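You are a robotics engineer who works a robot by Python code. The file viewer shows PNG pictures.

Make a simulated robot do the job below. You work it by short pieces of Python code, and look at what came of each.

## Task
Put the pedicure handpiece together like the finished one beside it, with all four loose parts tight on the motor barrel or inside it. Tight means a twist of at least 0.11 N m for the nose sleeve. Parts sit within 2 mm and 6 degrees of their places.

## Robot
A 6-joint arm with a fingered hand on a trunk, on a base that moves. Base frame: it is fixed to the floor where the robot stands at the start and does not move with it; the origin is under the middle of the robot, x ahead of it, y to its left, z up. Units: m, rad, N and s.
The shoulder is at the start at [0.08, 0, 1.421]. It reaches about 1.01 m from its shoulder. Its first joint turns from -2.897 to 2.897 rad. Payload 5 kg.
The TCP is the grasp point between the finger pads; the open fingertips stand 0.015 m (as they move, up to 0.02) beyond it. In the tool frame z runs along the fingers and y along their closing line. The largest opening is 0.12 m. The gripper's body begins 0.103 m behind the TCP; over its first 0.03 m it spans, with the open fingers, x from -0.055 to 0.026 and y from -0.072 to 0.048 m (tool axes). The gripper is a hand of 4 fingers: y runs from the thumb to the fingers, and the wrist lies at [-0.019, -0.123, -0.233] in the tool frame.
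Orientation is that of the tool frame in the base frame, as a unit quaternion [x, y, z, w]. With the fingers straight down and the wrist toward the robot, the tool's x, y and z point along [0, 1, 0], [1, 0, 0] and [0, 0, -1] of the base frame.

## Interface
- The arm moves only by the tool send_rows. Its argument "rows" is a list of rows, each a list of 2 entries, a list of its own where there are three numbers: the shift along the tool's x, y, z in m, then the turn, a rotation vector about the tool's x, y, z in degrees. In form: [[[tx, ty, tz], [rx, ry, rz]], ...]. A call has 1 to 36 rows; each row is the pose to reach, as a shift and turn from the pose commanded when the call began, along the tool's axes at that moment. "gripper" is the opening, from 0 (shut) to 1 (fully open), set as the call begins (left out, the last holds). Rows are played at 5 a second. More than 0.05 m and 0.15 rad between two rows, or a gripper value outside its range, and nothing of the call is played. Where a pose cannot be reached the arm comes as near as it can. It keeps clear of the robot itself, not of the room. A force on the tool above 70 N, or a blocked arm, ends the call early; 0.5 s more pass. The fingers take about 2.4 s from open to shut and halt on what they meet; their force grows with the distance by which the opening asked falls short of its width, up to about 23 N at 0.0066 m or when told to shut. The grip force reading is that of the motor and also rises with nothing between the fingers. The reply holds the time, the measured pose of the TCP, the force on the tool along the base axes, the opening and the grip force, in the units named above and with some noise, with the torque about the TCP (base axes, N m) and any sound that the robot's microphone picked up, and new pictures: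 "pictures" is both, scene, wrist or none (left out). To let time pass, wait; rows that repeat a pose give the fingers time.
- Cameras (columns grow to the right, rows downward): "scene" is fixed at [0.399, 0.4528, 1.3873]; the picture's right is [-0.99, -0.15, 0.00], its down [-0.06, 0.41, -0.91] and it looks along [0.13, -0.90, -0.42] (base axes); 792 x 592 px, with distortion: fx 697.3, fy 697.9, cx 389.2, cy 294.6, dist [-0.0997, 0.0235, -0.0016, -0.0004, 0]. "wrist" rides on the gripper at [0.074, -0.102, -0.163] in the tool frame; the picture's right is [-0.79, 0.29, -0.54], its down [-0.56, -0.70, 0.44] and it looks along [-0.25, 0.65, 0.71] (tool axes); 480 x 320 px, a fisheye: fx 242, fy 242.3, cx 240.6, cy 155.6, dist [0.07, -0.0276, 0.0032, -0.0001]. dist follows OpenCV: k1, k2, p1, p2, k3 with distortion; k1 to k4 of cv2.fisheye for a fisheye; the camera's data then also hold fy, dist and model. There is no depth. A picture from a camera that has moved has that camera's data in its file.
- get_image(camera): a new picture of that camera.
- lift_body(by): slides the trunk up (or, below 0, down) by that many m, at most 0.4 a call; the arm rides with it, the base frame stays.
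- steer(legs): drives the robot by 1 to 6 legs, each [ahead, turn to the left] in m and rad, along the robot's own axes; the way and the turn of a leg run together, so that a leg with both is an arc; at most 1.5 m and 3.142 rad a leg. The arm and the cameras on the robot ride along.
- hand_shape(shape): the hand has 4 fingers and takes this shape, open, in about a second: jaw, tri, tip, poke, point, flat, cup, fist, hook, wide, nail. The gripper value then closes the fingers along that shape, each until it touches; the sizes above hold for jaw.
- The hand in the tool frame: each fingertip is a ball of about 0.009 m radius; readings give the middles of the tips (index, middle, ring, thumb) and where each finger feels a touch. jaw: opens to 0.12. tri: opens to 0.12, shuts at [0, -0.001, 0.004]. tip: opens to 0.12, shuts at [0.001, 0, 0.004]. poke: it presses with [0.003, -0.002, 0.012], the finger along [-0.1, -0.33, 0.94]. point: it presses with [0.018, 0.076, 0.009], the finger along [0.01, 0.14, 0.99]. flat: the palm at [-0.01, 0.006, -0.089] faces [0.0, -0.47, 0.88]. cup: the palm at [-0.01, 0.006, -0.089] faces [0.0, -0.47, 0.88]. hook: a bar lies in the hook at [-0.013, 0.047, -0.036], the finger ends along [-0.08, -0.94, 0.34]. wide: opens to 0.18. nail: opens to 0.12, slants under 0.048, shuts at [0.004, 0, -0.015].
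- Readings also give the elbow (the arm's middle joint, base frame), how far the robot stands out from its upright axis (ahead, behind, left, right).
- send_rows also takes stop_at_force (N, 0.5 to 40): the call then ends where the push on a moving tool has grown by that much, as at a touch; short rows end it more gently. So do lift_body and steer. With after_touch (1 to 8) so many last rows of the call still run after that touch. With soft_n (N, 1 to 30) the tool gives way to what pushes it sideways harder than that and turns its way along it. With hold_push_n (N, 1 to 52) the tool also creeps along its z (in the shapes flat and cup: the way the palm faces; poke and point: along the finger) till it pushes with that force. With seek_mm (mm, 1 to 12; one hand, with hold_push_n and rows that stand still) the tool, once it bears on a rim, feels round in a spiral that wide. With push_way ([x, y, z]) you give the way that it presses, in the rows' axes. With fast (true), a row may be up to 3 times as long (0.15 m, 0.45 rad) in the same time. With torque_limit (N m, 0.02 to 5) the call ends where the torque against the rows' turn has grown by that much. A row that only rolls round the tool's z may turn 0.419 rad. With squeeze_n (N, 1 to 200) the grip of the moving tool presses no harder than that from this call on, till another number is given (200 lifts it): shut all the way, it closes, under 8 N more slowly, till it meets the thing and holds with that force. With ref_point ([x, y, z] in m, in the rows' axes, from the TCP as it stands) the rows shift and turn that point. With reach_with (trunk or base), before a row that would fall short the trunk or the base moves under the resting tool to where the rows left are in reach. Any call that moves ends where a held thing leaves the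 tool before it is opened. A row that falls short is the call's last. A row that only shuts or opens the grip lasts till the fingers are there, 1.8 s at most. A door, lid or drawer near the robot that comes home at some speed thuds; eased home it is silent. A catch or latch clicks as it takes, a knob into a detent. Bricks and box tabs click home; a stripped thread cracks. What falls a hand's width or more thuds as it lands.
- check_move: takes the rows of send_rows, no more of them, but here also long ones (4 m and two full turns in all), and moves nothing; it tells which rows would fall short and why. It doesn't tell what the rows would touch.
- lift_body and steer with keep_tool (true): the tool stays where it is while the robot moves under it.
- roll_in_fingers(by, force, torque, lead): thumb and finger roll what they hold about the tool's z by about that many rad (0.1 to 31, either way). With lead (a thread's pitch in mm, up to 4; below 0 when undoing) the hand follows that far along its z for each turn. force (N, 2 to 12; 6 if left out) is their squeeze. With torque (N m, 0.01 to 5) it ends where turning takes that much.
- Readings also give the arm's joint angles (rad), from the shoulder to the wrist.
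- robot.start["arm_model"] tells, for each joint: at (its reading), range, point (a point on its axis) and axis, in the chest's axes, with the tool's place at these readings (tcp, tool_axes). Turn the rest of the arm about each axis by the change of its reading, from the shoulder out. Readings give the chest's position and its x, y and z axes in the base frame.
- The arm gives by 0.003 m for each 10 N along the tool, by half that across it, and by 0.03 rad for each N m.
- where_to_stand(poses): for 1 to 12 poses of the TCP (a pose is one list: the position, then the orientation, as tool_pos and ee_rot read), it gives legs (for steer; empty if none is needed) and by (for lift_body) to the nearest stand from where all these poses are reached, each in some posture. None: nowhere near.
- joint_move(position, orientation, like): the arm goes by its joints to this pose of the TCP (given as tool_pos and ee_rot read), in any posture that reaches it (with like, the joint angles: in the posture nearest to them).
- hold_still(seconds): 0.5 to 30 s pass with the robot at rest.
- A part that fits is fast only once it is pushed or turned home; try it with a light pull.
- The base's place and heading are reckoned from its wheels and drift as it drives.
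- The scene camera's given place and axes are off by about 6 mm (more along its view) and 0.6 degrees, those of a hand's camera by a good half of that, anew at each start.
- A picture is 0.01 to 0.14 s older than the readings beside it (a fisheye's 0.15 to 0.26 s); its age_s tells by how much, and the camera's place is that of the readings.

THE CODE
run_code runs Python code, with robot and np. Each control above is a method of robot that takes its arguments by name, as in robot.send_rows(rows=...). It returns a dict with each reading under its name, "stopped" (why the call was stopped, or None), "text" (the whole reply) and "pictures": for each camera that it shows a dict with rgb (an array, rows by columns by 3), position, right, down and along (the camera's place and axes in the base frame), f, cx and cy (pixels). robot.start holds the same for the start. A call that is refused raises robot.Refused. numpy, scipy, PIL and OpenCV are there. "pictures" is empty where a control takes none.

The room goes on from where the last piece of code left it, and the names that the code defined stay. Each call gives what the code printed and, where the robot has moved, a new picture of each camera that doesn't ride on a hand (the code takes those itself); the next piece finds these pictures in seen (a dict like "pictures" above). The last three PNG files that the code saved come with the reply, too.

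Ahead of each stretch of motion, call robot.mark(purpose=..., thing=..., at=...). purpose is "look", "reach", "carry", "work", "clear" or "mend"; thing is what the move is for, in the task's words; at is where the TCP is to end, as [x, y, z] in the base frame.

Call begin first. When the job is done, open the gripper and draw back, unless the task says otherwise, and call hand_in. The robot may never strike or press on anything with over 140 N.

Request:
begin()

```text
The code runs in /workdir/runs/start0.
t: 0.0
tool_pos: [0.215, -0.6823, 1.192]
ee_rot: [0.708, 0.707, 0.0, 0.0]
contact_force: [0.4, -0.4, 0.3]
ft_torque: [0.01, -0.01, -0.01]
opening: 0.1198
gripper_force: 0.0
shape: jaw
fingertips: [[0.008, 0.0671, 0.004], [-0.014, 0.0691, 0.0053], [-0.0363, 0.0693, -0.0006], [0.0001, -0.0689, 0.0025]]
joint angles: [1.553, 1.148, 0.0, 0.942, 0.712, -1.969, -1.227]
elbow: [0.0873, -0.3856, 1.2923]
trunk travel left (down, up): [-0.7, 0.14]
robot x, y, heading: [-0.0004, -0.0032, 0.001]
stands out: [0.307, 0.296, 0.338, 0.754]
chest position: [-0.0011, 0.0006, 1.4211]
chest axes: [[1.0, 0.0, 0.0], [0.0, 1.0, 0.0003], [0.0, -0.0003, 1.0]]
at 0 s; pictures: scene
```

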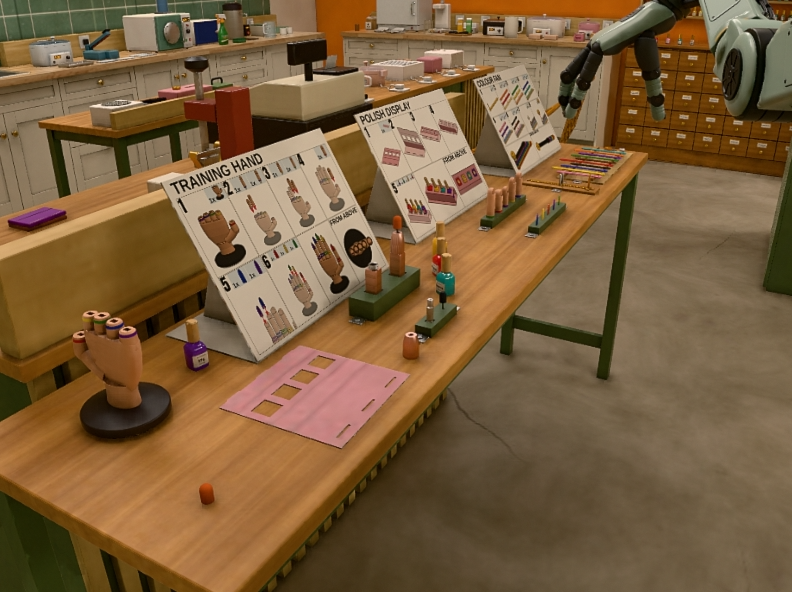

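```python
import cv2, json
from PIL import Image
print({k:(v if k not in('pictures','text') else None) for k,v in robot.start.items()})
sc=robot.get_image(camera='scene')
p=sc['pictures']['scene']
print({k:v for k,v in p.items() if k!='rgb'})
def crop(rgb,x0,y0,x1,y1,s,name):
    im=cv2.resize(rgb[y0:y1,x0:x1],None,fx=s,fy=s,interpolation=cv2.INTER_CUBIC)
    Image.fromarray(im).save(name)
crop(p['rgb'],330,200,490,380,6,'a.png')
w=robot.get_image(camera='wrist')['pictures']['wrist']
print({k:v for k,v in w.items() if k!='rgb'})
crop(w['rgb'],0,0,480,320,2,'w.png')
```

```text
{'stopped': None, 'text': None, 't': 0.0, 'tool_pos': [0.215, -0.6823, 1.192], 'ee_rot': [0.708, 0.707, 0.0, 0.0], 'contact_force': [0.4, -0.4, 0.3], 'ft_torque': [0.01, -0.01, -0.01], 'opening': 0.1198, 'gripper_force': 0.0, 'shape': 'jaw', 'fingertips': [[0.008, 0.0671, 0.004], [-0.014, 0.0691, 0.0053], [-0.0363, 0.0693, -0.0006], [0.0001, -0.0689, 0.0025]], 'joint angles': [1.553, 1.148, 0.0, 0.942, 0.712, -1.969, -1.227], 'elbow': [0.0873, -0.3856, 1.2923], 'trunk travel left (down, up)': [-0.7, 0.14], 'robot x, y, heading': [-0.0004, -0.0032, 0.001], 'stands out': [0.307, 0.296, 0.338, 0.754], 'chest position': [-0.0011, 0.0006, 1.4211], 'chest axes': [[1.0, 0.0, 0.0], [0.0, 1.0, 0.0003], [0.0, -0.0003, 1.0]], 'pictures': None, 'arm_model': {'at': [1.55352, 1.1486, 0.0, 0.94283, 0.7114, -1.96943, -1.22627], 'range': [[-2.86234, 2.86234], [-1.15192, 2.16421], [0.0, 0.0], [0.03491, 2.56563], [-2.86234, 2.86234], [-2.00713, 2.00713], [-3.00197, 3.00197]], 'point': [[0.0799, 0.0004, 0.1051], [0.0799, 0.0004, 0.0001], [0.0819, -0.111, -0.05], [0.0866, -0.3868, -0.1314], [0.0886, -0.5004, -0.1108], [0.092, -0.7008, 0.0042], [0.1341, -0.7009, -0.0517]], 'axis': [[0.0, -0.0003, -1.0], [-0.9999, -0.0172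, 0.0], [0.0, 0.0, 0.0], [-0.9999, -0.0172, 0.0], [0.0149, -0.8673, 0.4976], [-0.7517, -0.3379, -0.5663], [0.6018, -0.0003, -0.7986]], 'slides': [False, False, False, False, False, False, False], 'tcp': [0.2149, -0.6815, -0.2288], 'tool_axes': [[0.0001, 1.0, -0.0003], [1.0, -0.0001, 0.0], [0.0, -0.0003, -1.0]]}}
{'position': array([0.399 , 0.4528, 1.3873]), 'right': array([-0.989 , -0.1481,  0.    ]), 'down': array([-0.0617,  0.4119, -0.9091]), 'along': array([ 0.1346, -0.8991, -0.4165]), 'f': 697.3, 'cx': 389.2, 'cy': 294.6, 'fy': 697.9, 'dist': array([-0.0997,  0.0235, -0.0016, -0.0004,  0.    ]), 'model': 'radial', 'age_s': 0.102}
{'position': array([ 0.1144, -0.6088,  1.3539]), 'right': array([ 0.2877, -0.7896,  0.5421]), 'down': array([-0.6998, -0.5597, -0.4438]), 'along': array([ 0.6538, -0.2517, -0.7136]), 'f': 242.0, 'cx': 240.6, 'cy': 155.6, 'fy': 242.3, 'dist': array([ 0.07  , -0.0276,  0.0032, -0.0001]), 'model': 'fisheye', 'age_s': 0.199}
at 0 s; pictures: a.png, w.png
```

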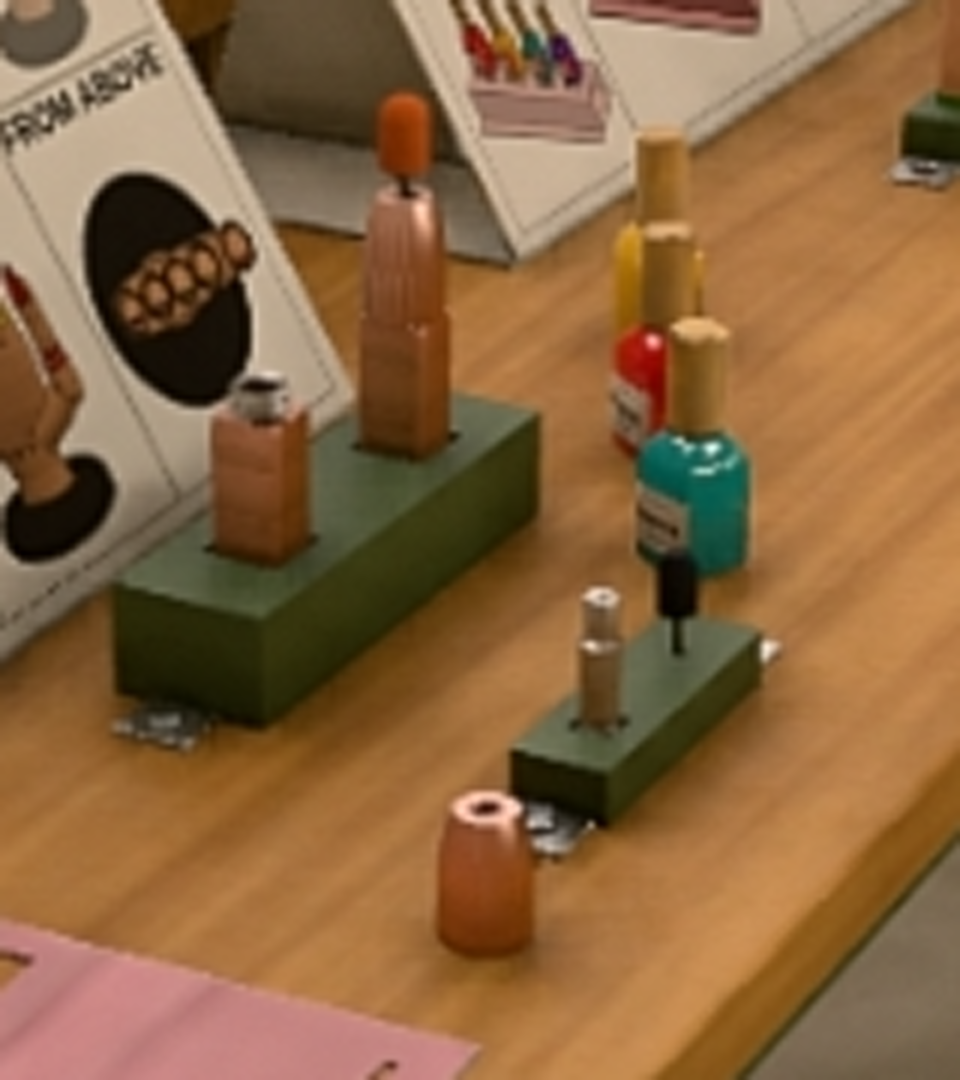

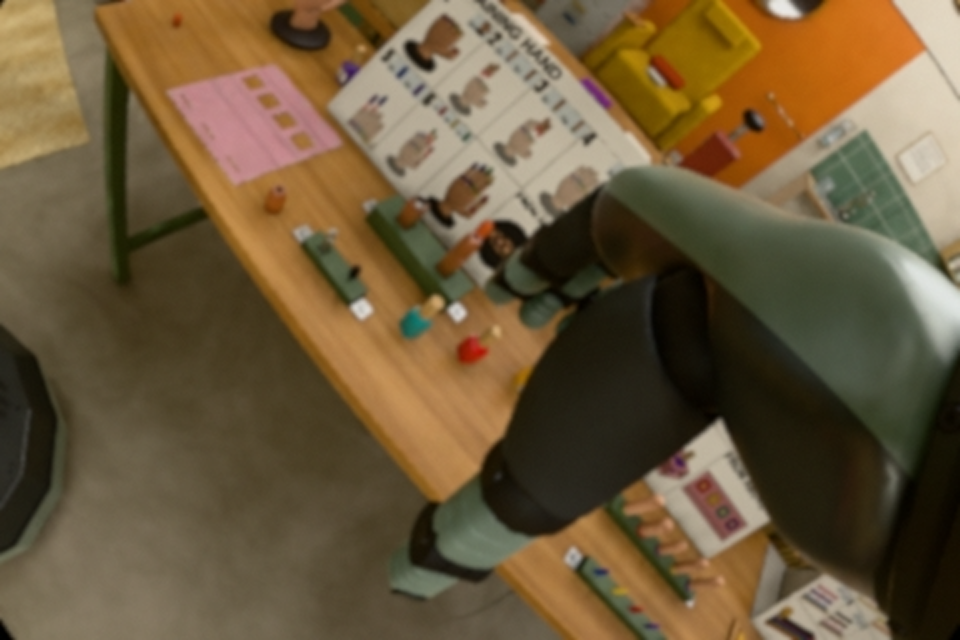

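```python
from scipy.spatial.transform import Rotation as Rot
np.set_printoptions(precision=4,suppress=True,linewidth=150)
def K(p): return np.array([[p['f'],0,p['cx']],[0,p.get('fy',p['f']),p['cy']],[0,0,1.]])
def Rc(p):
    M=np.array([p['right'],p['down'],p['along']]).T
    u,s,vt=np.linalg.svd(M); return u@vt
def ray(p,uv):
    pt=np.array(uv,float).reshape(1,1,2)
    if p['model']=='fisheye': n=cv2.fisheye.undistortPoints(pt,K(p),np.array(p['dist']))
    else: n=cv2.undistortPoints(pt,K(p),np.array(p['dist']))
    d=Rc(p)@np.array([*n.ravel(),1.]); return np.array(p['position']),d/np.linalg.norm(d)
def proj(p,X):
    X=np.array(X,float).reshape(-1,3); c=(X-p['position'])@Rc(p)
    if p['model']=='fisheye': uv,_=cv2.fisheye.projectPoints(c.reshape(-1,1,3),np.zeros(3),np.zeros(3),K(p),np.array(p['dist']))
    else: uv,_=cv2.projectPoints(c,np.zeros(3),np.zeros(3),K(p),np.array(p['dist']))
    return uv.reshape(-1,2).squeeze()
def tri(obs):
    A=np.zeros((3,3));b=np.zeros(3);rs=[ray(p,uv) for p,uv in obs]
    for o,d in rs:
        M=np.eye(3)-np.outer(d,d);A+=M;b+=M@o
    X=np.linalg.solve(A,b)
    return X,[round(float(np.linalg.norm(np.cross(X-o,d))),4) for o,d in rs]
def onz(p,uv,z):
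    o,d=ray(p,uv); return o+d*(z-o[2])/d[2]
def avg(cam,n=8):
    ps=[robot.get_image(camera=cam)['pictures'][cam] for i in range(n)]
    q=dict(ps[-1]); q['rgb']=np.mean([a['rgb'].astype(float) for a in ps],0).round().astype(np.uint8)
    for k in('position','right','down','along'): q[k]=np.mean([a[k] for a in ps],0)
    return q
def zoom(p,x0,y0,x1,y1,s,name,pts=None,step=10,gain=1.0,sharp=0):
    rgb=p['rgb'].astype(np.float32)
    if sharp: rgb=rgb+sharp*(rgb-cv2.GaussianBlur(rgb,(0,0),1.3))
    rgb=np.clip(rgb*gain,0,255).astype(np.uint8)
    im=cv2.resize(rgb[y0:y1,x0:x1],None,fx=s,fy=s,interpolation=cv2.INTER_CUBIC).copy()
    f=lambda u,v:(int(round((u-x0+.5)*s-.5)),int(round((v-y0+.5)*s-.5)))
    for u in range((x0//step+1)*step,x1,step):
        a=f(u,y0);cv2.line(im,(a[0],0),(a[0],8),(255,255,255),1);cv2.putText(im,str(u),(a[0]-12,20),0,.4,(255,255,255),1)
    for v in range((y0//step+1)*step,y1,step):
        a=f(x0,v);cv2.line(im,(0,a[1]),(8,a[1]),(255,255,255),1);cv2.putText(im,str(v),(10,a[1]+4),0,.4,(255,255,255),1)
    if pts is not None:
        for u,v in np.array(pts).reshape(-1,2): cv2.drawMarker(im,f(u,v),(0,255,255),cv2.MARKER_CROSS,9,1)
    Image.fromarray(im).save(name)
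S0=avg('scene',16);W0=avg('wrist',16)
zoom(S0,340,205,430,330,9,'a.png',gain=1.3,sharp=.7)
zoom(S0,390,275,470,370,11,'b.png',gain=1.3,sharp=.7)
zoom(W0,70,0,270,190,6,'w.png',sharp=1)
```

```text
at 0 s; pictures: a.png, b.png, w.png
```

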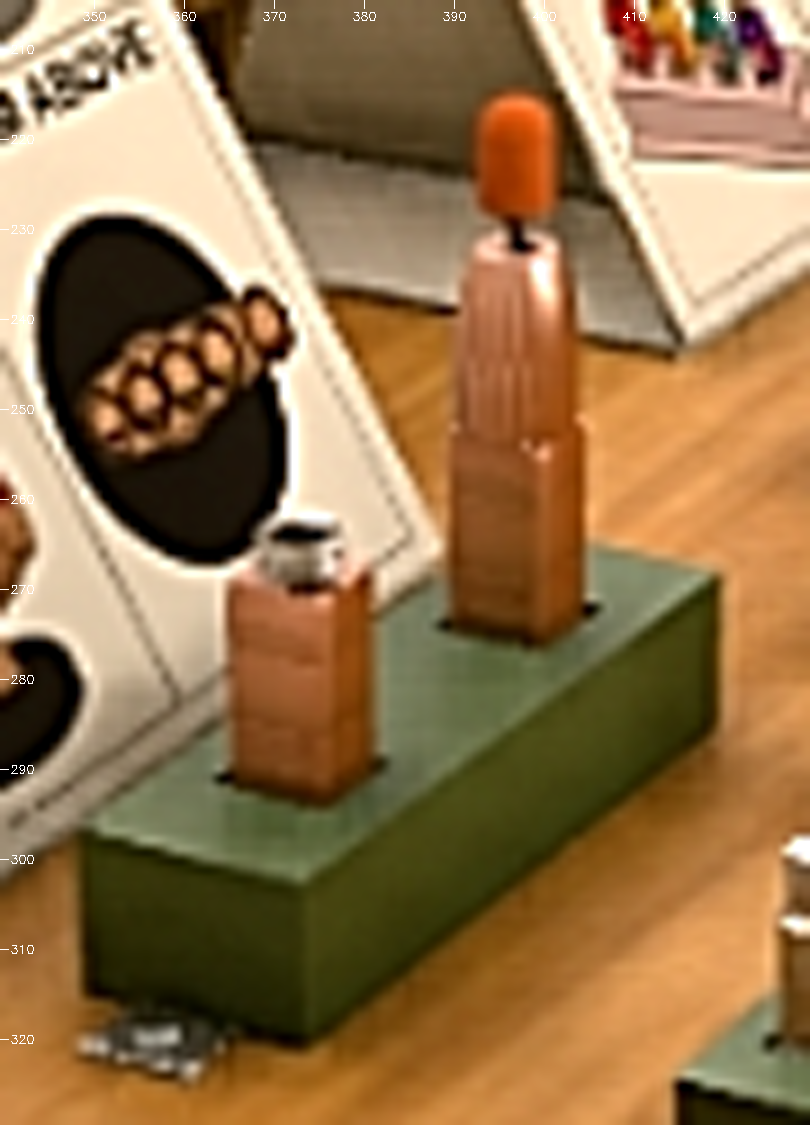

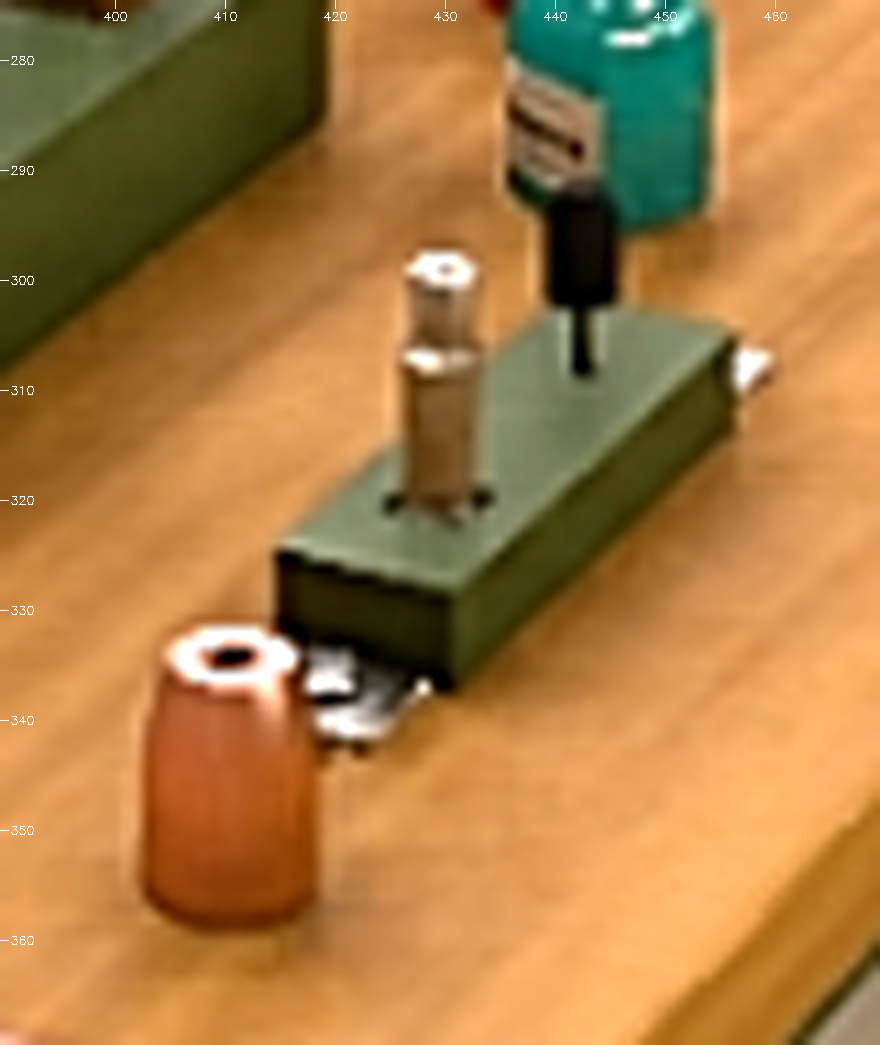

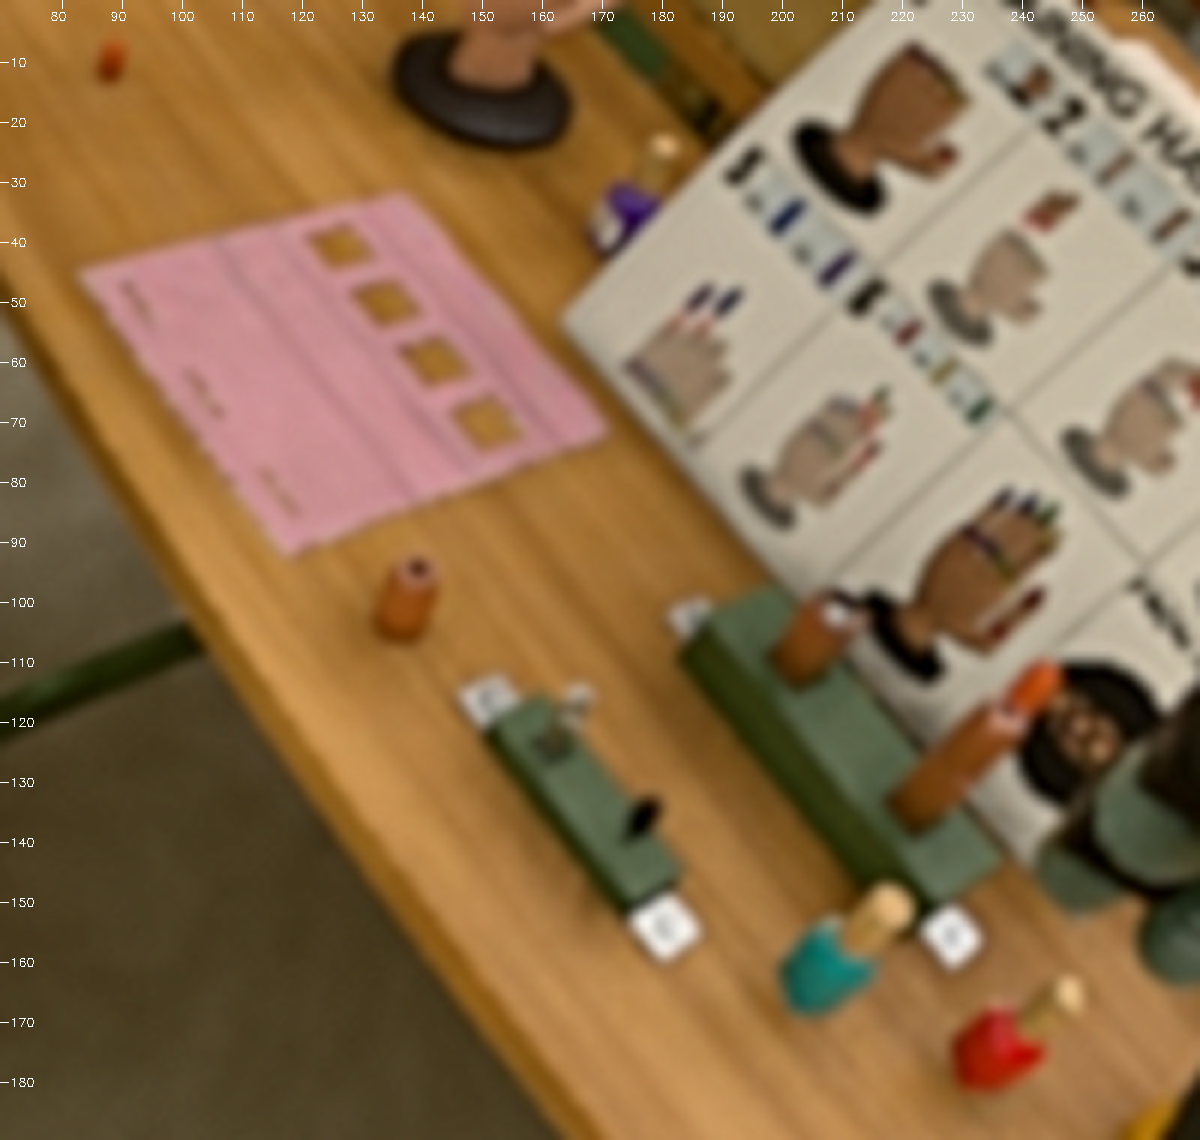

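```python
pairs={'sleeve_top':((410.6,334.2),(139.3,94.5)),'chuck_top':((429.7,299),(166.3,115.5)),'barrel_top':((373,263.8),(210,100.5)),
'fin_nose':((397,231.5),(237.5,118)),'fin_top':((397,216.5),(244,111.5)),'mand_head':((442.3,297),(177,135.7)),'cap':((206.5,493.5),(88.3,10)),
'teal_top':((446,254.5),(217.8,150.3)),'red_top':((441.2,238.5),(247.7,165.3)),'pinkA':((409,374),(117.5,93)),'pinkB':((342,448),(82.5,44.7)),'pinkC':((220,408),(136.5,31.5)),'pinkD':((300,345.5),(171.5,71.5)),
'rackFR':((456.5,305),(173,149.5)),'rackFL':((430.5,328),(152,121)),'standFL':((373.3,302.5),(187,103.5)),'standFR':((419.3,268.3),(226,147))}
P0={}
for k,(a,b) in pairs.items():
    X,e=tri([(S0,a),(W0,b)]);P0[k]=X;print(k,X,e)
zoom(S0,185,470,230,515,16,'a.png',gain=1.3,sharp=.5)
zoom(S0,0,0,792,592,2,'b.png',step=50,gain=1.2)
```

```text
sleeve_top [ 0.5047 -0.4706  0.8963] [0.0001, 0.0001]
chuck_top [ 0.4843 -0.5576  0.9156] [0.0005, 0.0005]
barrel_top [ 0.5865 -0.6215  0.9435] [0.0016, 0.0016]
fin_nose [ 0.5568 -0.6986  0.976 ] [0.0012, 0.0012]
fin_top [ 0.5571 -0.699   1.0037] [0.001, 0.001]
mand_head [ 0.4672 -0.6051  0.8985] [0.0006, 0.0006]
cap [ 0.6923 -0.117   0.8652] [0.0015, 0.0015]
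teal_top [ 0.4694 -0.7     0.9376] [0.0008, 0.0008]
red_top [ 0.4846 -0.7823  0.9372] [0.0007, 0.0007]
pinkA [ 0.4993 -0.4155  0.8595] [0.0007, 0.0007]
pinkB [ 0.5609 -0.2291  0.8604] [0.0013, 0.0013]
pinkC [ 0.7432 -0.2912  0.8599] [0.0022, 0.0022]
pinkD [ 0.6807 -0.4761  0.8608] [0.0016, 0.0016]
rackFR [ 0.4427 -0.6158  0.8797] [0.0016, 0.0016]
rackFL [ 0.4792 -0.5343  0.8751] [0.0013, 0.0013]
standFL [ 0.5791 -0.577   0.8932] [0.0011, 0.0011]
standFR [ 0.5208 -0.7219  0.9016] [0.0023, 0.0023]
at 0 s; pictures: a.png, b.png
```

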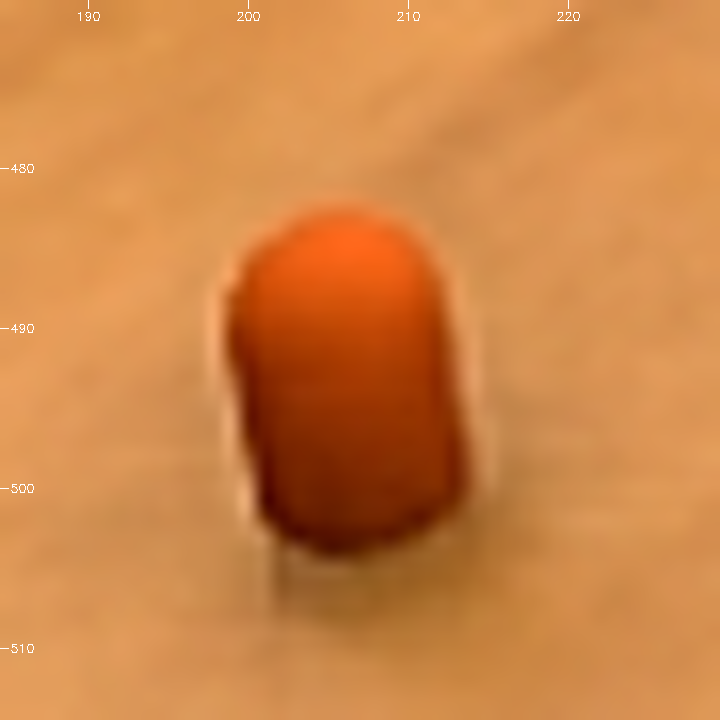

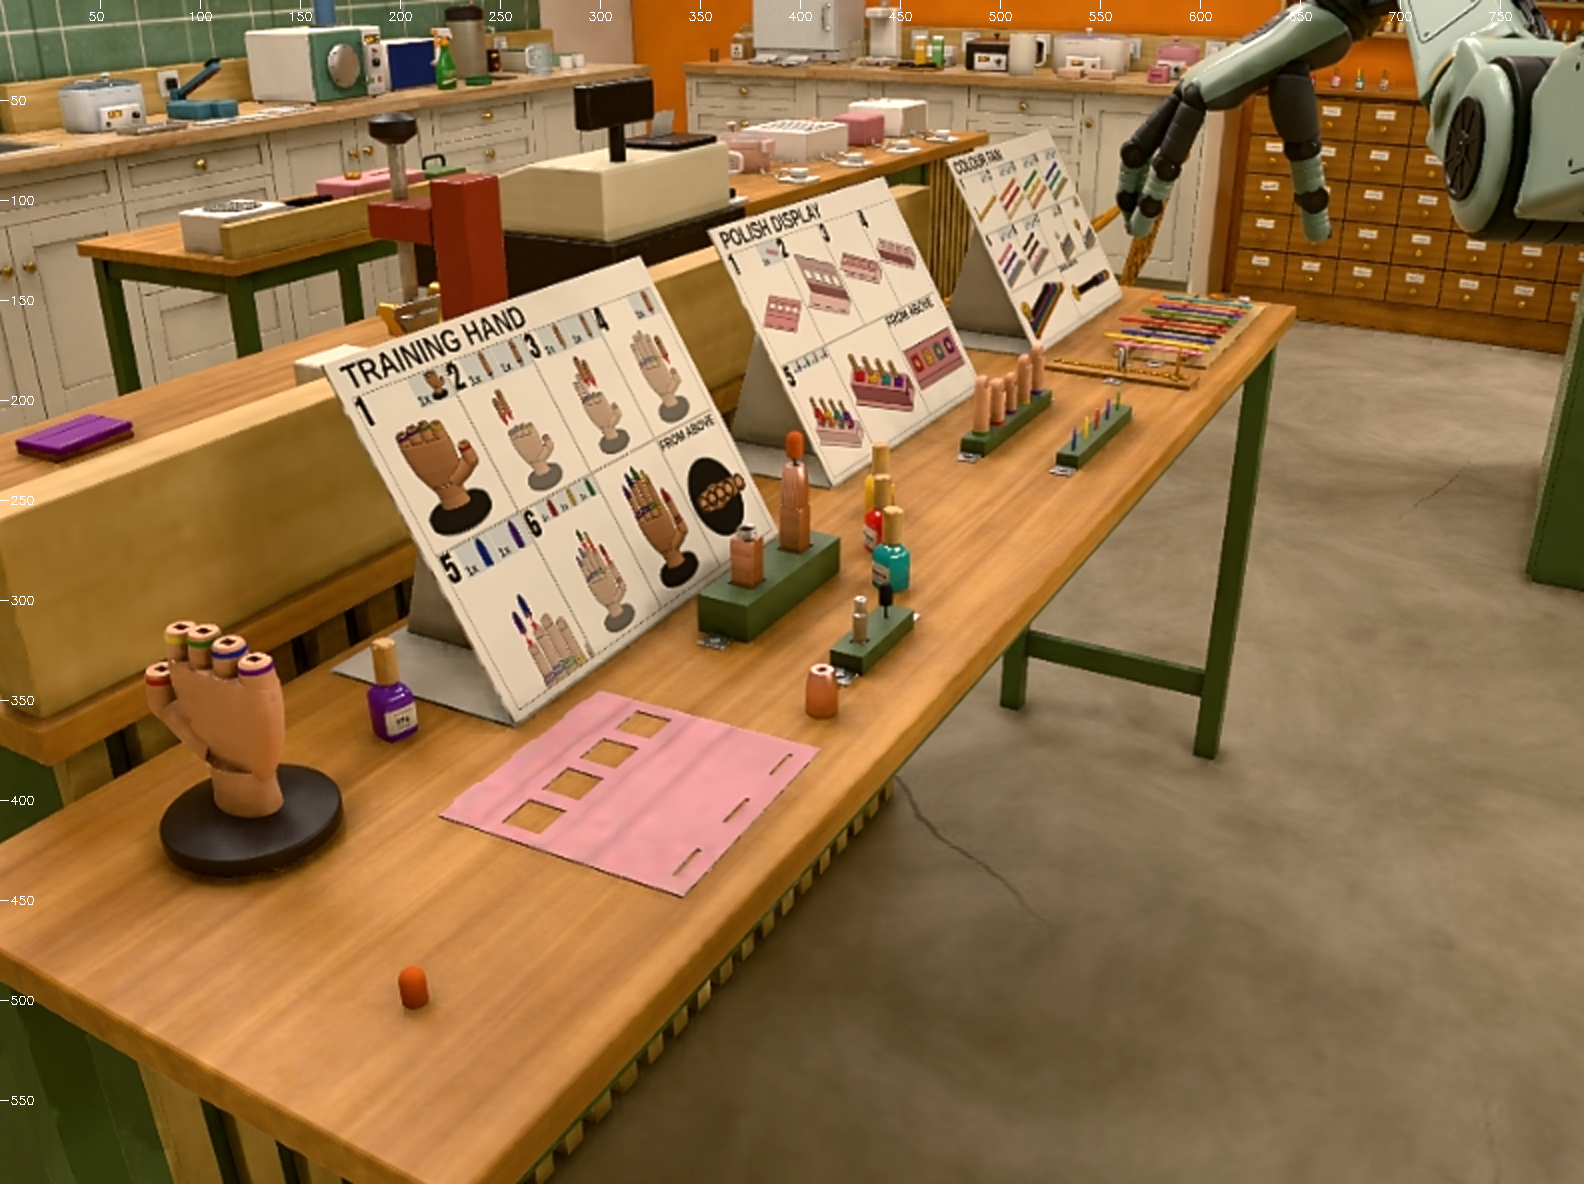

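```python
from scipy.optimize import least_squares
AM=robot.start['arm_model']
def fk(q,chest=np.array([0,0,1.421]),hd=0.):
    T=np.eye(4);pts=[]
    for i in range(7):
        a=np.array(AM['axis'][i]);pt=np.array(AM['point'][i])
        pts.append(T[:3,:3]@pt+T[:3,3])
        if np.linalg.norm(a)<.5: continue
        R=Rot.from_rotvec(a/np.linalg.norm(a)*(q[i]-AM['at'][i])).as_matrix()
        M=np.eye(4);M[:3,:3]=R;M[:3,3]=pt-R@pt;T=T@M
    Z=Rot.from_euler('z',hd).as_matrix()
    return Z@(T[:3,:3]@np.array(AM['tcp'])+T[:3,3])+chest, Z@T[:3,:3]@np.array(AM['tool_axes']).T,np.array(pts)@Z.T+chest
def Rdown(yaw):
    return Rot.from_euler('z',yaw,degrees=True).as_matrix()@np.array([[0,1,0],[1,0,0],[0,0,-1.]]).T
def ik(p,R,q0=None,**kw):
    q0=np.array(AM['at'] if q0 is None else q0,float); idx=[0,1,3,4,5,6]
    def f(x):
        q=q0.copy();q[idx]=x;a,B,_=fk(q,**kw)
        return np.r_[a-p,0.2*Rot.from_matrix(B@R.T).as_rotvec()]
    r=least_squares(f,q0[idx]);q=q0.copy();q[idx]=r.x;return q,np.linalg.norm(r.fun)
print(fk(AM['at']))
tg={'chuck':(0.484,-0.558,0.905),'barrel':(0.5865,-0.6215,0.95),'barrelhi':(0.5865,-0.6215,1.05),'sleeve':(0.505,-0.47,0.88),'mand':(0.467,-0.605,0.9),'cap':(0.692,-0.117,0.872)}
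for cz in (1.421,1.3,1.2):
  for yaw in (-50,-25,0,25):
    print('cz',cz,'yaw',yaw)
    for k,p in tg.items():
        q,e=ik(np.array(p),Rdown(yaw),chest=np.array([0,0,cz]));print('  ',k,q.round(2),round(e,4))
for yaw in(-50,-25,0,25):
    r=robot.where_to_stand(poses=[list(p)+list(Rot.from_matrix(Rdown(yaw)).as_quat()) for p in tg.values()]);print(yaw,r['text'])
for uv in [(235,585),(400,432),(500,325),(640,162)]: print(onz(S0,uv,0.86))
for uv in [(257,361),(390,272)]: print('card',onz(S0,uv,0.862))
```

```text
(array([ 0.2149, -0.6815,  1.1922]), array([[ 0.0001,  1.    ,  0.    ],
       [ 1.    , -0.0001, -0.0003],
       [-0.0003,  0.    , -1.    ]]), array([[ 0.0799,  0.0004,  1.5261],
       [ 0.0799,  0.0004,  1.4211],
       [ 0.0819, -0.111 ,  1.371 ],
       [ 0.0866, -0.3868,  1.2896],
       [ 0.0886, -0.5004,  1.3102],
       [ 0.092 , -0.7008,  1.4252],
       [ 0.1341, -0.7009,  1.3693]]))
cz 1.421 yaw -50
   chuck [ 0.99  0.51  0.    1.34  0.08 -1.2  -0.13] 0.0
   barrel [ 0.92  0.88  0.    0.78  0.03 -1.02 -0.05] 0.0
   barrelhi [ 0.92  0.92  0.    1.    0.03 -1.27 -0.05] 0.0
   sleeve [ 0.86  0.35  0.    1.52 -0.   -1.22  0.01] 0.0
   mand [ 1.06  0.59  0.    1.17  0.12 -1.13 -0.2 ] 0.0
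   cap [ 0.07  0.36  0.    1.47 -0.46 -1.37  0.79] 0.0
cz 1.421 yaw -25
   chuck [ 1.07  0.58  0.    1.21  0.38 -1.27 -0.65] 0.0
   barrel [ 0.99  1.01  0.    0.51  0.39 -0.99 -0.68] 0.0
   barrelhi [ 0.99  1.01  0.    0.82  0.34 -1.27 -0.56] 0.0
   sleeve [ 0.96  0.4   0.    1.44  0.32 -1.27 -0.53] 0.0
   mand [ 1.13  0.69  0.    1.    0.43 -1.2  -0.75] 0.0
   cap [ 0.17  0.31  0.    1.54 -0.17 -1.23  0.27] 0.0
cz 1.421 yaw 0
   chuck [ 1.12  0.73  0.    0.94  0.58 -1.38 -1.15] 0.0
   barrel [ 1.02  1.16  0.    0.21  0.62 -1.   -1.26] 0.0217
   barrelhi [ 1.03  1.29  0.    0.21  0.59 -1.17 -1.17] 0.0056
   sleeve [ 1.02  0.52  0.    1.25  0.55 -1.41 -1.01] 0.0
   mand [ 1.17  0.9   0.    0.6   0.62 -1.27 -1.29] 0.0
   cap [ 0.27  0.34  0.    1.51  0.17 -1.22 -0.28] 0.0
cz 1.421 yaw 25
   chuck [ 1.12  1.09  0.    0.21  0.67 -1.35 -1.73] 0.0004
   barrel [ 1.03  1.17  0.    0.21  0.66 -1.15 -1.64] 0.0527
   barrelhi [ 1.04  1.3   0.    0.21  0.64 -1.31 -1.56] 0.0375
   sleeve [ 1.03  0.68  0.    0.95  0.64 -1.56 -1.45] 0.0
   mand [ 1.17  1.09  0.    0.21  0.66 -1.29 -1.78] 0.0222
   cap [ 0.35  0.42  0.    1.38  0.45 -1.34 -0.79] 0.0
cz 1.3 yaw -50
   chuck [ 0.99  0.6   0.    1.54  0.07 -1.5  -0.1 ] 0.0
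   barrel [ 0.92  0.94  0.    1.02  0.03 -1.31 -0.04] 0.0
   barrelhi [ 0.92  1.05  0.    1.09  0.03 -1.5  -0.04] 0.0
   sleeve [ 0.87  0.45  0.    1.74 -0.   -1.54  0.01] 0.0
   mand [ 1.06  0.67  0.    1.4   0.11 -1.43 -0.17] 0.0
   cap [ 0.07  0.46  0.    1.69 -0.45 -1.66  0.65] 0.0
cz 1.3 yaw -25
   chuck [ 1.07  0.66  0.    1.42  0.37 -1.54 -0.54] 0.0
   barrel [ 0.99  1.02  0.    0.85  0.33 -1.31 -0.55] 0.0
   barrelhi [ 0.99  1.13  0.    0.92  0.32 -1.49 -0.49] 0.0
   sleeve [ 0.96  0.49  0.    1.66  0.31 -1.57 -0.43] 0.0
   mand [ 1.13  0.75  0.    1.25  0.4  -1.48 -0.63] 0.0
   cap [ 0.17  0.41  0.    1.77 -0.16 -1.55  0.22] 0.0
cz 1.3 yaw 0
   chuck [ 1.12  0.78  0.    1.19  0.57 -1.64 -0.98] 0.0
   barrel [ 1.03  1.32  0.    0.21  0.58 -1.21 -1.15] 0.0034
   barrelhi [ 1.03  1.36  0.    0.4   0.55 -1.42 -1.02] 0.0
   sleeve [ 1.02  0.59  0.    1.48  0.54 -1.68 -0.85] 0.0
   mand [ 1.17  0.89  0.    0.96  0.59 -1.57 -1.08] 0.0
   cap [ 0.27  0.43  0.    1.74  0.16 -1.54 -0.22] 0.0
cz 1.3 yaw 25
   chuck [ 1.12  0.96  0.    0.83  0.66 -1.74 -1.42] 0.0
   barrel [ 1.04  1.32  0.    0.21  0.64 -1.34 -1.54] 0.0353
   barrelhi [ 1.04  1.45  0.    0.21  0.64 -1.47 -1.46] 0.03
   sleeve [ 1.03  0.73  0.    1.23  0.67 -1.82 -1.26] 0.0
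   mand [ 1.17  1.25  0.    0.22  0.65 -1.51 -1.66] 0.0
   cap [ 0.35  0.51  0.    1.61  0.44 -1.62 -0.65] 0.0
cz 1.2 yaw -50
   chuck [ 0.99  0.74  0.    1.62  0.07 -1.72 -0.09] 0.0
   barrel [ 0.92  1.05  0.    1.09  0.03 -1.5  -0.04] 0.0
   barrelhi [ 0.92  1.21  0.    1.06  0.03 -1.63 -0.04] 0.0
   sleeve [ 0.87  0.59  0.    1.84 -0.   -1.78  0.01] 0.0
   mand [ 1.06  0.79  0.    1.49  0.11 -1.64 -0.14] 0.0
   cap [ 0.07  0.59  0.    1.8  -0.47 -1.87  0.54] 0.0
cz 1.2 yaw -25
   chuck [ 1.07  0.79  0.    1.51  0.37 -1.74 -0.47] 0.0
   barrel [ 0.99  1.13  0.    0.92  0.32 -1.49 -0.49] 0.0
   barrelhi [ 0.99  1.28  0.    0.89  0.32 -1.6  -0.45] 0.0
   sleeve [ 0.96  0.63  0.    1.75  0.31 -1.79 -0.36] 0.0
   mand [ 1.13  0.86  0.    1.34  0.4  -1.67 -0.55] 0.0
   cap [ 0.17  0.55  0.    1.87 -0.16 -1.79  0.18] 0.0
cz 1.2 yaw 0
   chuck [ 1.12  0.89  0.    1.29  0.59 -1.81 -0.86] 0.0
   barrel [ 1.03  1.36  0.    0.4   0.55 -1.42 -1.02] 0.0
   barrelhi [ 1.03  1.59  0.    0.21  0.55 -1.44 -1.  ] 0.0005
   sleeve [ 1.02  0.71  0.    1.58  0.57 -1.87 -0.73] 0.0
   mand [ 1.17  0.98  0.    1.08  0.6  -1.74 -0.97] 0.0
   cap [ 0.27  0.57  0.    1.84  0.17 -1.78 -0.18] 0.0
cz 1.2 yaw 25
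   chuck [ 1.12  1.05  0.    0.96  0.69 -1.91 -1.29] 0.0
   barrel [ 1.04  1.45  0.    0.21  0.64 -1.47 -1.46] 0.03
   barrelhi [ 1.04  1.58  0.    0.21  0.64 -1.56 -1.39] 0.0325
   sleeve [ 1.03  0.83  0.    1.34  0.71 -1.98 -1.11] 0.0
   mand [ 1.17  1.2   0.    0.62  0.66 -1.79 -1.45] 0.0
   cap [ 0.35  0.63  0.    1.71  0.46 -1.83 -0.55] 0.0
-50 legs: [[0.0, -0.785], [0.1061, 0.0], [0.0, 0.785]]
by: -0.1
-25 legs: [[0.0, -1.107], [0.1677, 0.0], [0.0, 1.107]]
by: 0.0
0 legs: [[0.0, -0.785], [0.2121, 0.0], [0.0, 0.785]]
by: 0.0
25 legs: [[0.0, -1.25], [0.2372, 0.0], [0.0, 1.25]]
by: 0.0
[0.6168 0.0003 0.86  ]
[ 0.4936 -0.2722  0.86  ]
[ 0.3693 -0.5927  0.86  ]
[-0.0711 -1.8047  0.86  ]
card [ 0.7298 -0.4147  0.862 ]
card [ 0.5829 -0.7857  0.862 ]
at 0 s; pictures: scene
```

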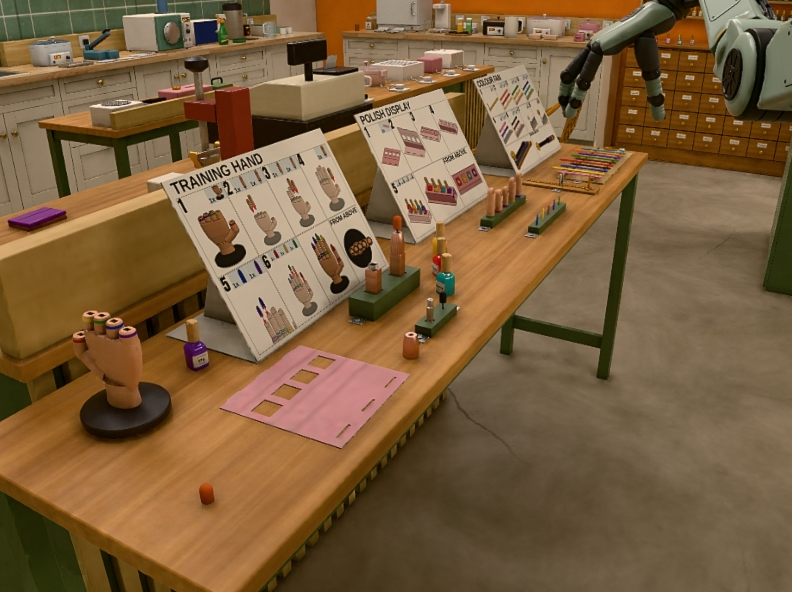

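```python
for (a,t) in [(0.2,0),(0.2,-0.25),(0.2,-0.45)]:
    bx,by=(a,0) if t==0 else (a/t*np.sin(t),a/t*(1-np.cos(t)))
    for cz in(1.421,):
      for yaw in(-25,0,20):
        print('leg',a,t,'cz',cz,'yaw',yaw)
        for k,p in tg.items():
            q,e=ik(np.array(p),Rdown(yaw),chest=np.array([bx,by,cz]),hd=t);print('  ',k,q.round(2),round(e,4),fk(q,chest=np.array([bx,by,cz]),hd=t)[2][3].round(2))
```

```text
leg 0.2 0 cz 1.421 yaw -25
   chuck [ 1.41  0.41  0.    1.5   0.52 -1.51 -0.9 ] 0.0 [ 0.31 -0.19  1.06]
   barrel [ 1.26  0.66  0.    1.2   0.47 -1.41 -0.8 ] 0.0 [ 0.36 -0.27  1.12]
   barrelhi [ 1.26  0.74  0.    1.36  0.46 -1.62 -0.69] 0.0 [ 0.37 -0.29  1.15]
   sleeve [ 1.33  0.2   0.    1.74  0.49 -1.5  -0.82] 0.0 [ 0.31 -0.11  1.03]
   mand [ 1.45  0.52  0.    1.3   0.54 -1.46 -0.98] 0.0 [ 0.31 -0.23  1.09]
   cap [ 0.28 -0.16  0.    2.11 -0.1  -1.32  0.15] 0.0 [0.26 0.01 1.01]
leg 0.2 0 cz 1.421 yaw 0
   chuck [ 1.43  0.55  0.    1.27  0.64 -1.68 -1.31] 0.0 [ 0.31 -0.24  1.09]
   barrel [ 1.29  0.82  0.    0.89  0.62 -1.52 -1.26] 0.0 [ 0.37 -0.31  1.17]
   barrelhi [ 1.29  0.88  0.    1.08  0.62 -1.72 -1.12] 0.0 [ 0.37 -0.32  1.19]
   sleeve [ 1.37  0.32  0.    1.56  0.64 -1.7  -1.22] 0.0 [ 0.31 -0.16  1.05]
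   mand [ 1.47  0.68  0.    1.02  0.64 -1.61 -1.41] 0.0 [ 0.31 -0.28  1.13]
   cap [ 0.44 -0.12  0.    2.08  0.27 -1.37 -0.42] 0.0 [0.27 0.   1.01]
leg 0.2 0 cz 1.421 yaw 20
   chuck [ 1.42  0.67  0.    1.04  0.65 -1.81 -1.64] 0.0 [ 0.32 -0.28  1.13]
   barrel [ 1.29  1.09  0.    0.35  0.65 -1.51 -1.7 ] 0.0 [ 0.39 -0.36  1.27]
   barrelhi [ 1.29  1.04  0.    0.75  0.66 -1.78 -1.49] 0.0 [ 0.38 -0.36  1.25]
   sleeve [ 1.36  0.43  0.    1.39  0.67 -1.85 -1.52] 0.0 [ 0.32 -0.2   1.07]
   mand [ 1.45  0.85  0.    0.69  0.63 -1.69 -1.78] 0.0 [ 0.32 -0.33  1.18]
   cap [ 0.53 -0.04  0.    2.    0.48 -1.52 -0.8 ] 0.0 [ 0.3  -0.01  1.01]
leg 0.2 -0.25 cz 1.421 yaw -25
   chuck [ 1.14  0.3   0.    1.66  0.51 -1.55 -0.85] 0.0 [ 0.3  -0.2   1.04]
   barrel [ 0.98  0.55  0.    1.4   0.45 -1.47 -0.73] 0.0 [ 0.36 -0.28  1.09]
   barrelhi [ 0.98  0.64  0.    1.54  0.45 -1.69 -0.63] 0.0 [ 0.37 -0.3   1.12]
   sleeve [ 1.05  0.1   0.    1.86  0.47 -1.51 -0.78] 0.0 [ 0.3  -0.12  1.02]
   mand [ 1.18  0.41  0.    1.49  0.53 -1.51 -0.93] 0.0 [ 0.3  -0.24  1.06]
   cap [-0.12 -0.17  0.    2.12 -0.19 -1.34  0.29] 0.0 [ 0.25 -0.04  1.01]
leg 0.2 -0.25 cz 1.421 yaw 0
   chuck [ 1.16  0.43  0.    1.46  0.65 -1.73 -1.25] 0.0 [ 0.31 -0.25  1.07]
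   barrel [ 1.02  0.69  0.    1.15  0.61 -1.61 -1.17] 0.0 [ 0.36 -0.32  1.13]
   barrelhi [ 1.02  0.76  0.    1.31  0.63 -1.8  -1.03] 0.0 [ 0.37 -0.34  1.15]
   sleeve [ 1.09  0.22  0.    1.71  0.63 -1.72 -1.17] 0.0 [ 0.3  -0.17  1.03]
   mand [ 1.2   0.55  0.    1.25  0.65 -1.68 -1.34] 0.0 [ 0.3  -0.29  1.09]
   cap [ 0.05 -0.15  0.    2.1   0.19 -1.34 -0.29] 0.0 [ 0.25 -0.04  1.01]
leg 0.2 -0.25 cz 1.421 yaw 20
   chuck [ 1.15  0.54  0.    1.27  0.67 -1.87 -1.56] 0.0 [ 0.32 -0.28  1.09]
   barrel [ 1.01  0.83  0.    0.88  0.65 -1.7  -1.52] 0.0 [ 0.37 -0.36  1.18]
   barrelhi [ 1.01  0.88  0.    1.07  0.69 -1.9  -1.37] 0.0 [ 0.38 -0.37  1.19]
   sleeve [ 1.08  0.32  0.    1.56  0.68 -1.88 -1.46] 0.0 [ 0.32 -0.2   1.05]
   mand [ 1.19  0.67  0.    1.03  0.65 -1.8  -1.67] 0.0 [ 0.31 -0.33  1.13]
   cap [ 0.16 -0.08  0.    2.04  0.43 -1.47 -0.69] 0.0 [ 0.28 -0.05  1.01]
leg 0.2 -0.45 cz 1.421 yaw -25
   chuck [ 0.9   0.23  0.    1.77  0.5  -1.57 -0.81] 0.0 [ 0.29 -0.21  1.03]
   barrel [ 0.74  0.48  0.    1.52  0.43 -1.5  -0.68] 0.0 [ 0.35 -0.28  1.08]
   barrelhi [ 0.74  0.58  0.    1.66  0.43 -1.72 -0.58] 0.0 [ 0.36 -0.32  1.1 ]
   sleeve [ 0.8   0.02  0.    1.95  0.45 -1.5  -0.73] 0.0 [ 0.28 -0.12  1.02]
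   mand [ 0.96  0.33  0.    1.61  0.52 -1.54 -0.88] 0.0 [ 0.29 -0.24  1.05]
   cap [-0.44 -0.15  0.    2.11 -0.26 -1.36  0.4 ] 0.0 [ 0.24 -0.08  1.01]
leg 0.2 -0.45 cz 1.421 yaw 0
   chuck [ 0.93  0.35  0.    1.59  0.64 -1.75 -1.2 ] 0.0 [ 0.3  -0.25  1.05]
   barrel [ 0.78  0.6   0.    1.3   0.61 -1.65 -1.1 ] 0.0 [ 0.35 -0.33  1.11]
   barrelhi [ 0.78  0.69  0.    1.45  0.63 -1.84 -0.97] 0.0 [ 0.36 -0.35  1.13]
   sleeve [ 0.84  0.14  0.    1.8   0.62 -1.71 -1.13] 0.0 [ 0.29 -0.17  1.02]
   mand [ 0.98  0.46  0.    1.4   0.65 -1.72 -1.28] 0.0 [ 0.3  -0.29  1.07]
   cap [-0.26 -0.14  0.    2.1   0.12 -1.32 -0.18] 0.0 [ 0.25 -0.07  1.01]
leg 0.2 -0.45 cz 1.421 yaw 20
   chuck [ 0.92  0.46  0.    1.42  0.68 -1.9  -1.5 ] 0.0 [ 0.31 -0.29  1.07]
   barrel [ 0.78  0.73  0.    1.07  0.66 -1.76 -1.44] 0.0 [ 0.36 -0.36  1.14]
   barrelhi [ 0.78  0.8   0.    1.24  0.7  -1.94 -1.28] 0.0 [ 0.37 -0.38  1.16]
   sleeve [ 0.84  0.25  0.    1.67  0.68 -1.88 -1.41] 0.0 [ 0.3  -0.21  1.04]
   mand [ 0.96  0.57  0.    1.21  0.66 -1.85 -1.6 ] 0.0 [ 0.3  -0.33  1.1 ]
   cap [-0.15 -0.09  0.    2.05  0.38 -1.43 -0.6 ] 0.0 [ 0.27 -0.08  1.01]
at 0 s; pictures: none, as the robot has not moved
```

```python
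LOG=[]
def show(r,keys=('t','stopped','tool_pos','ee_rot','contact_force','ft_torque','opening','gripper_force')):
    print(r['text'])
robot.mark(purpose='reach',thing='chuck (spindle) in the rack',at=[0.405,-0.682,1.192])
r=robot.hand_shape(shape='tri');show(r)
S0b=avg('scene',8);W0b=avg('wrist',8);R0b=r
r=robot.steer(legs=[[0.19,0]]);show(r)
S1=avg('scene',12);W1=avg('wrist',12);R1=r
zoom(W1,0,0,480,320,3,'w.png',step=20,sharp=1)
```

```text
t: 0.9
tool_pos: [0.215, -0.6823, 1.1921]
ee_rot: [0.708, 0.707, 0.0, 0.0]
contact_force: [-0.6, 0.5, -0.1]
ft_torque: [0.0, -0.01, 0.02]
opening: 0.1184
gripper_force: 0.1
shape: tri
fingertips: [[0.0112, 0.0678, 0.0042], [-0.0109, 0.0692, 0.0051], [-0.0333, -0.0078, -0.0628], [-0.0002, -0.0706, 0.0024]]
joint angles: [1.553, 1.148, 0.0, 0.942, 0.712, -1.969, -1.225]
elbow: [0.0873, -0.3856, 1.2923]
trunk travel left (down, up): [-0.7, 0.14]
robot x, y, heading: [-0.0004, -0.0032, 0.001]
stands out: [0.307, 0.296, 0.338, 0.754]
chest position: [-0.0012, 0.0006, 1.4211]
chest axes: [[1.0, 0.0, 0.0], [0.0, 1.0, 0.0003], [0.0, -0.0003, 1.0]]
t: 2.7
tool_pos: [0.4097, -0.6813, 1.1923]
ee_rot: [0.705, 0.709, 0.001, 0.001]
contact_force: [-0.5, 0.1, 0.5]
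ft_torque: [0.01, -0.04, 0.02]
opening: 0.1184
gripper_force: 0.1
shape: tri
fingertips: [[0.0112, 0.0678, 0.0042], [-0.0109, 0.0692, 0.0051], [-0.0329, -0.0079, -0.0652], [-0.0002, -0.0706, 0.0024]]
joint angles: [1.553, 1.148, 0.0, 0.944, 0.71, -1.97, -1.225]
elbow: [0.2807, -0.3869, 1.2888]
trunk travel left (down, up): [-0.7, 0.14]
robot x, y, heading: [0.1914, -0.0027, 0.003]
stands out: [0.304, 0.296, 0.338, 0.754]
chest position: [0.1913, -0.0003, 1.4209]
chest axes: [[1.0, 0.006, 0.002], [-0.006, 1.0, 0.0003], [-0.002, -0.0003, 1.0]]
at 3 s; pictures: scene, w.png
```

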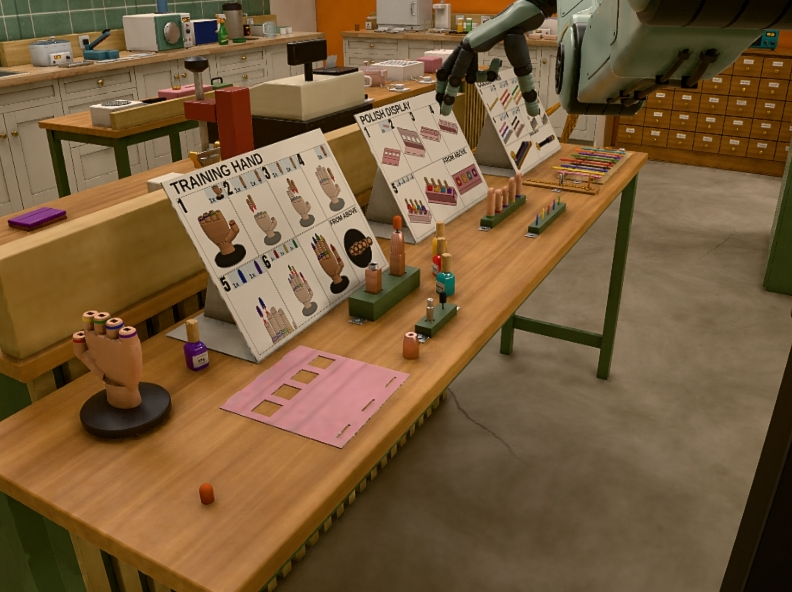

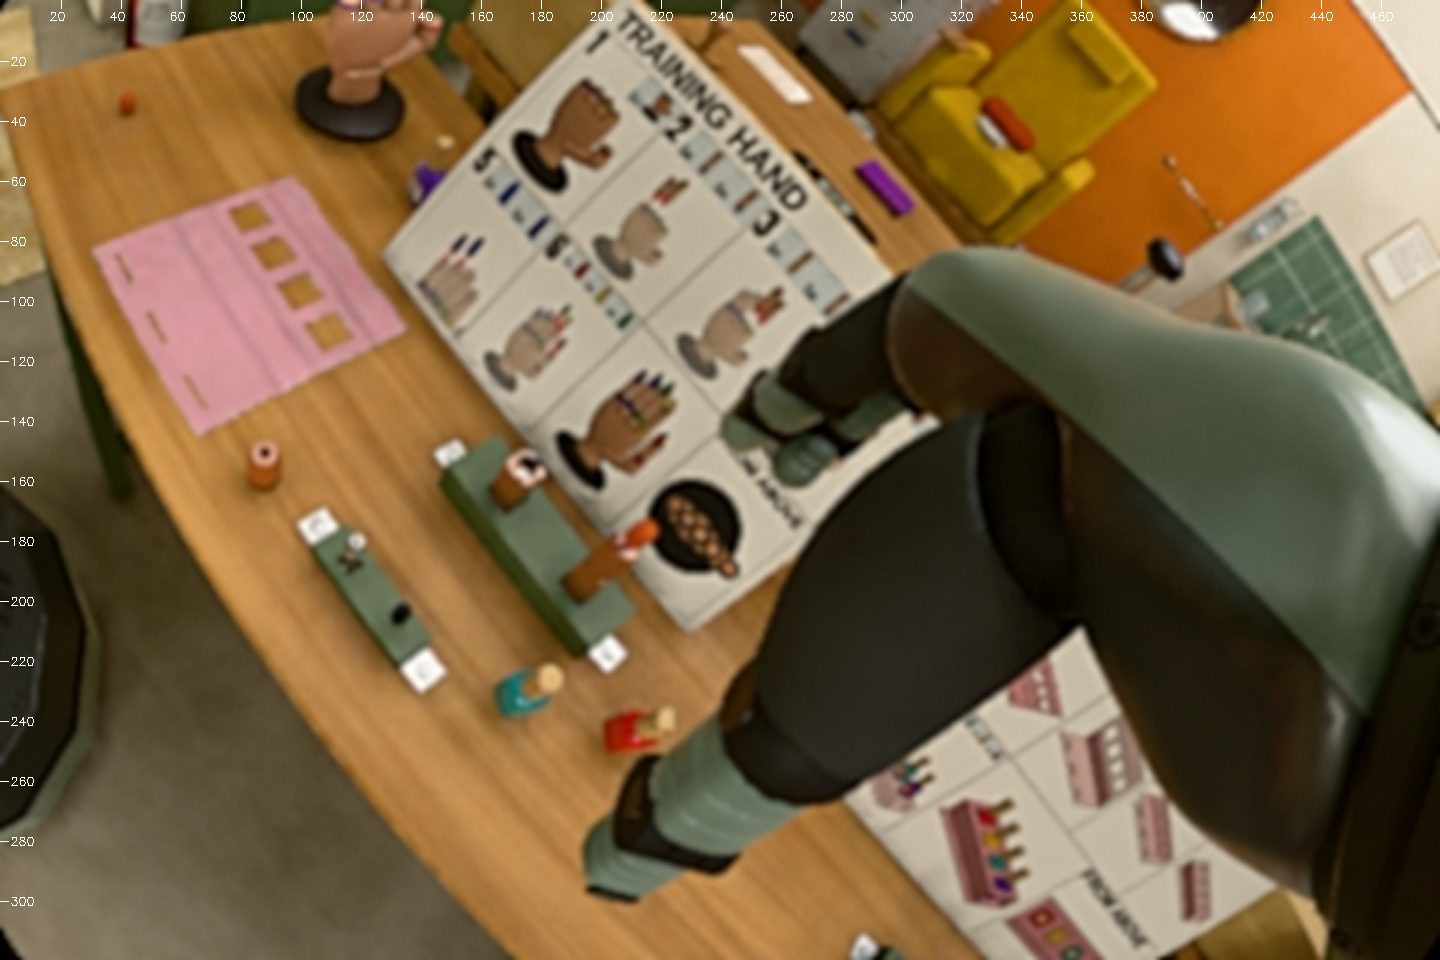

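```python
r=robot.get_image(camera='wrist');print(r['text']);print(r.keys())
zoom(W1,70,130,240,250,8,'w.png',step=10,sharp=1)
print(W1['position'],W1['along'])
```

```text
taken
dict_keys(['stopped', 'text', 'taken', 'pictures'])
[ 0.3073 -0.6076  1.3533] [ 0.656  -0.2477 -0.713 ]
at 3 s; pictures: w.png
```

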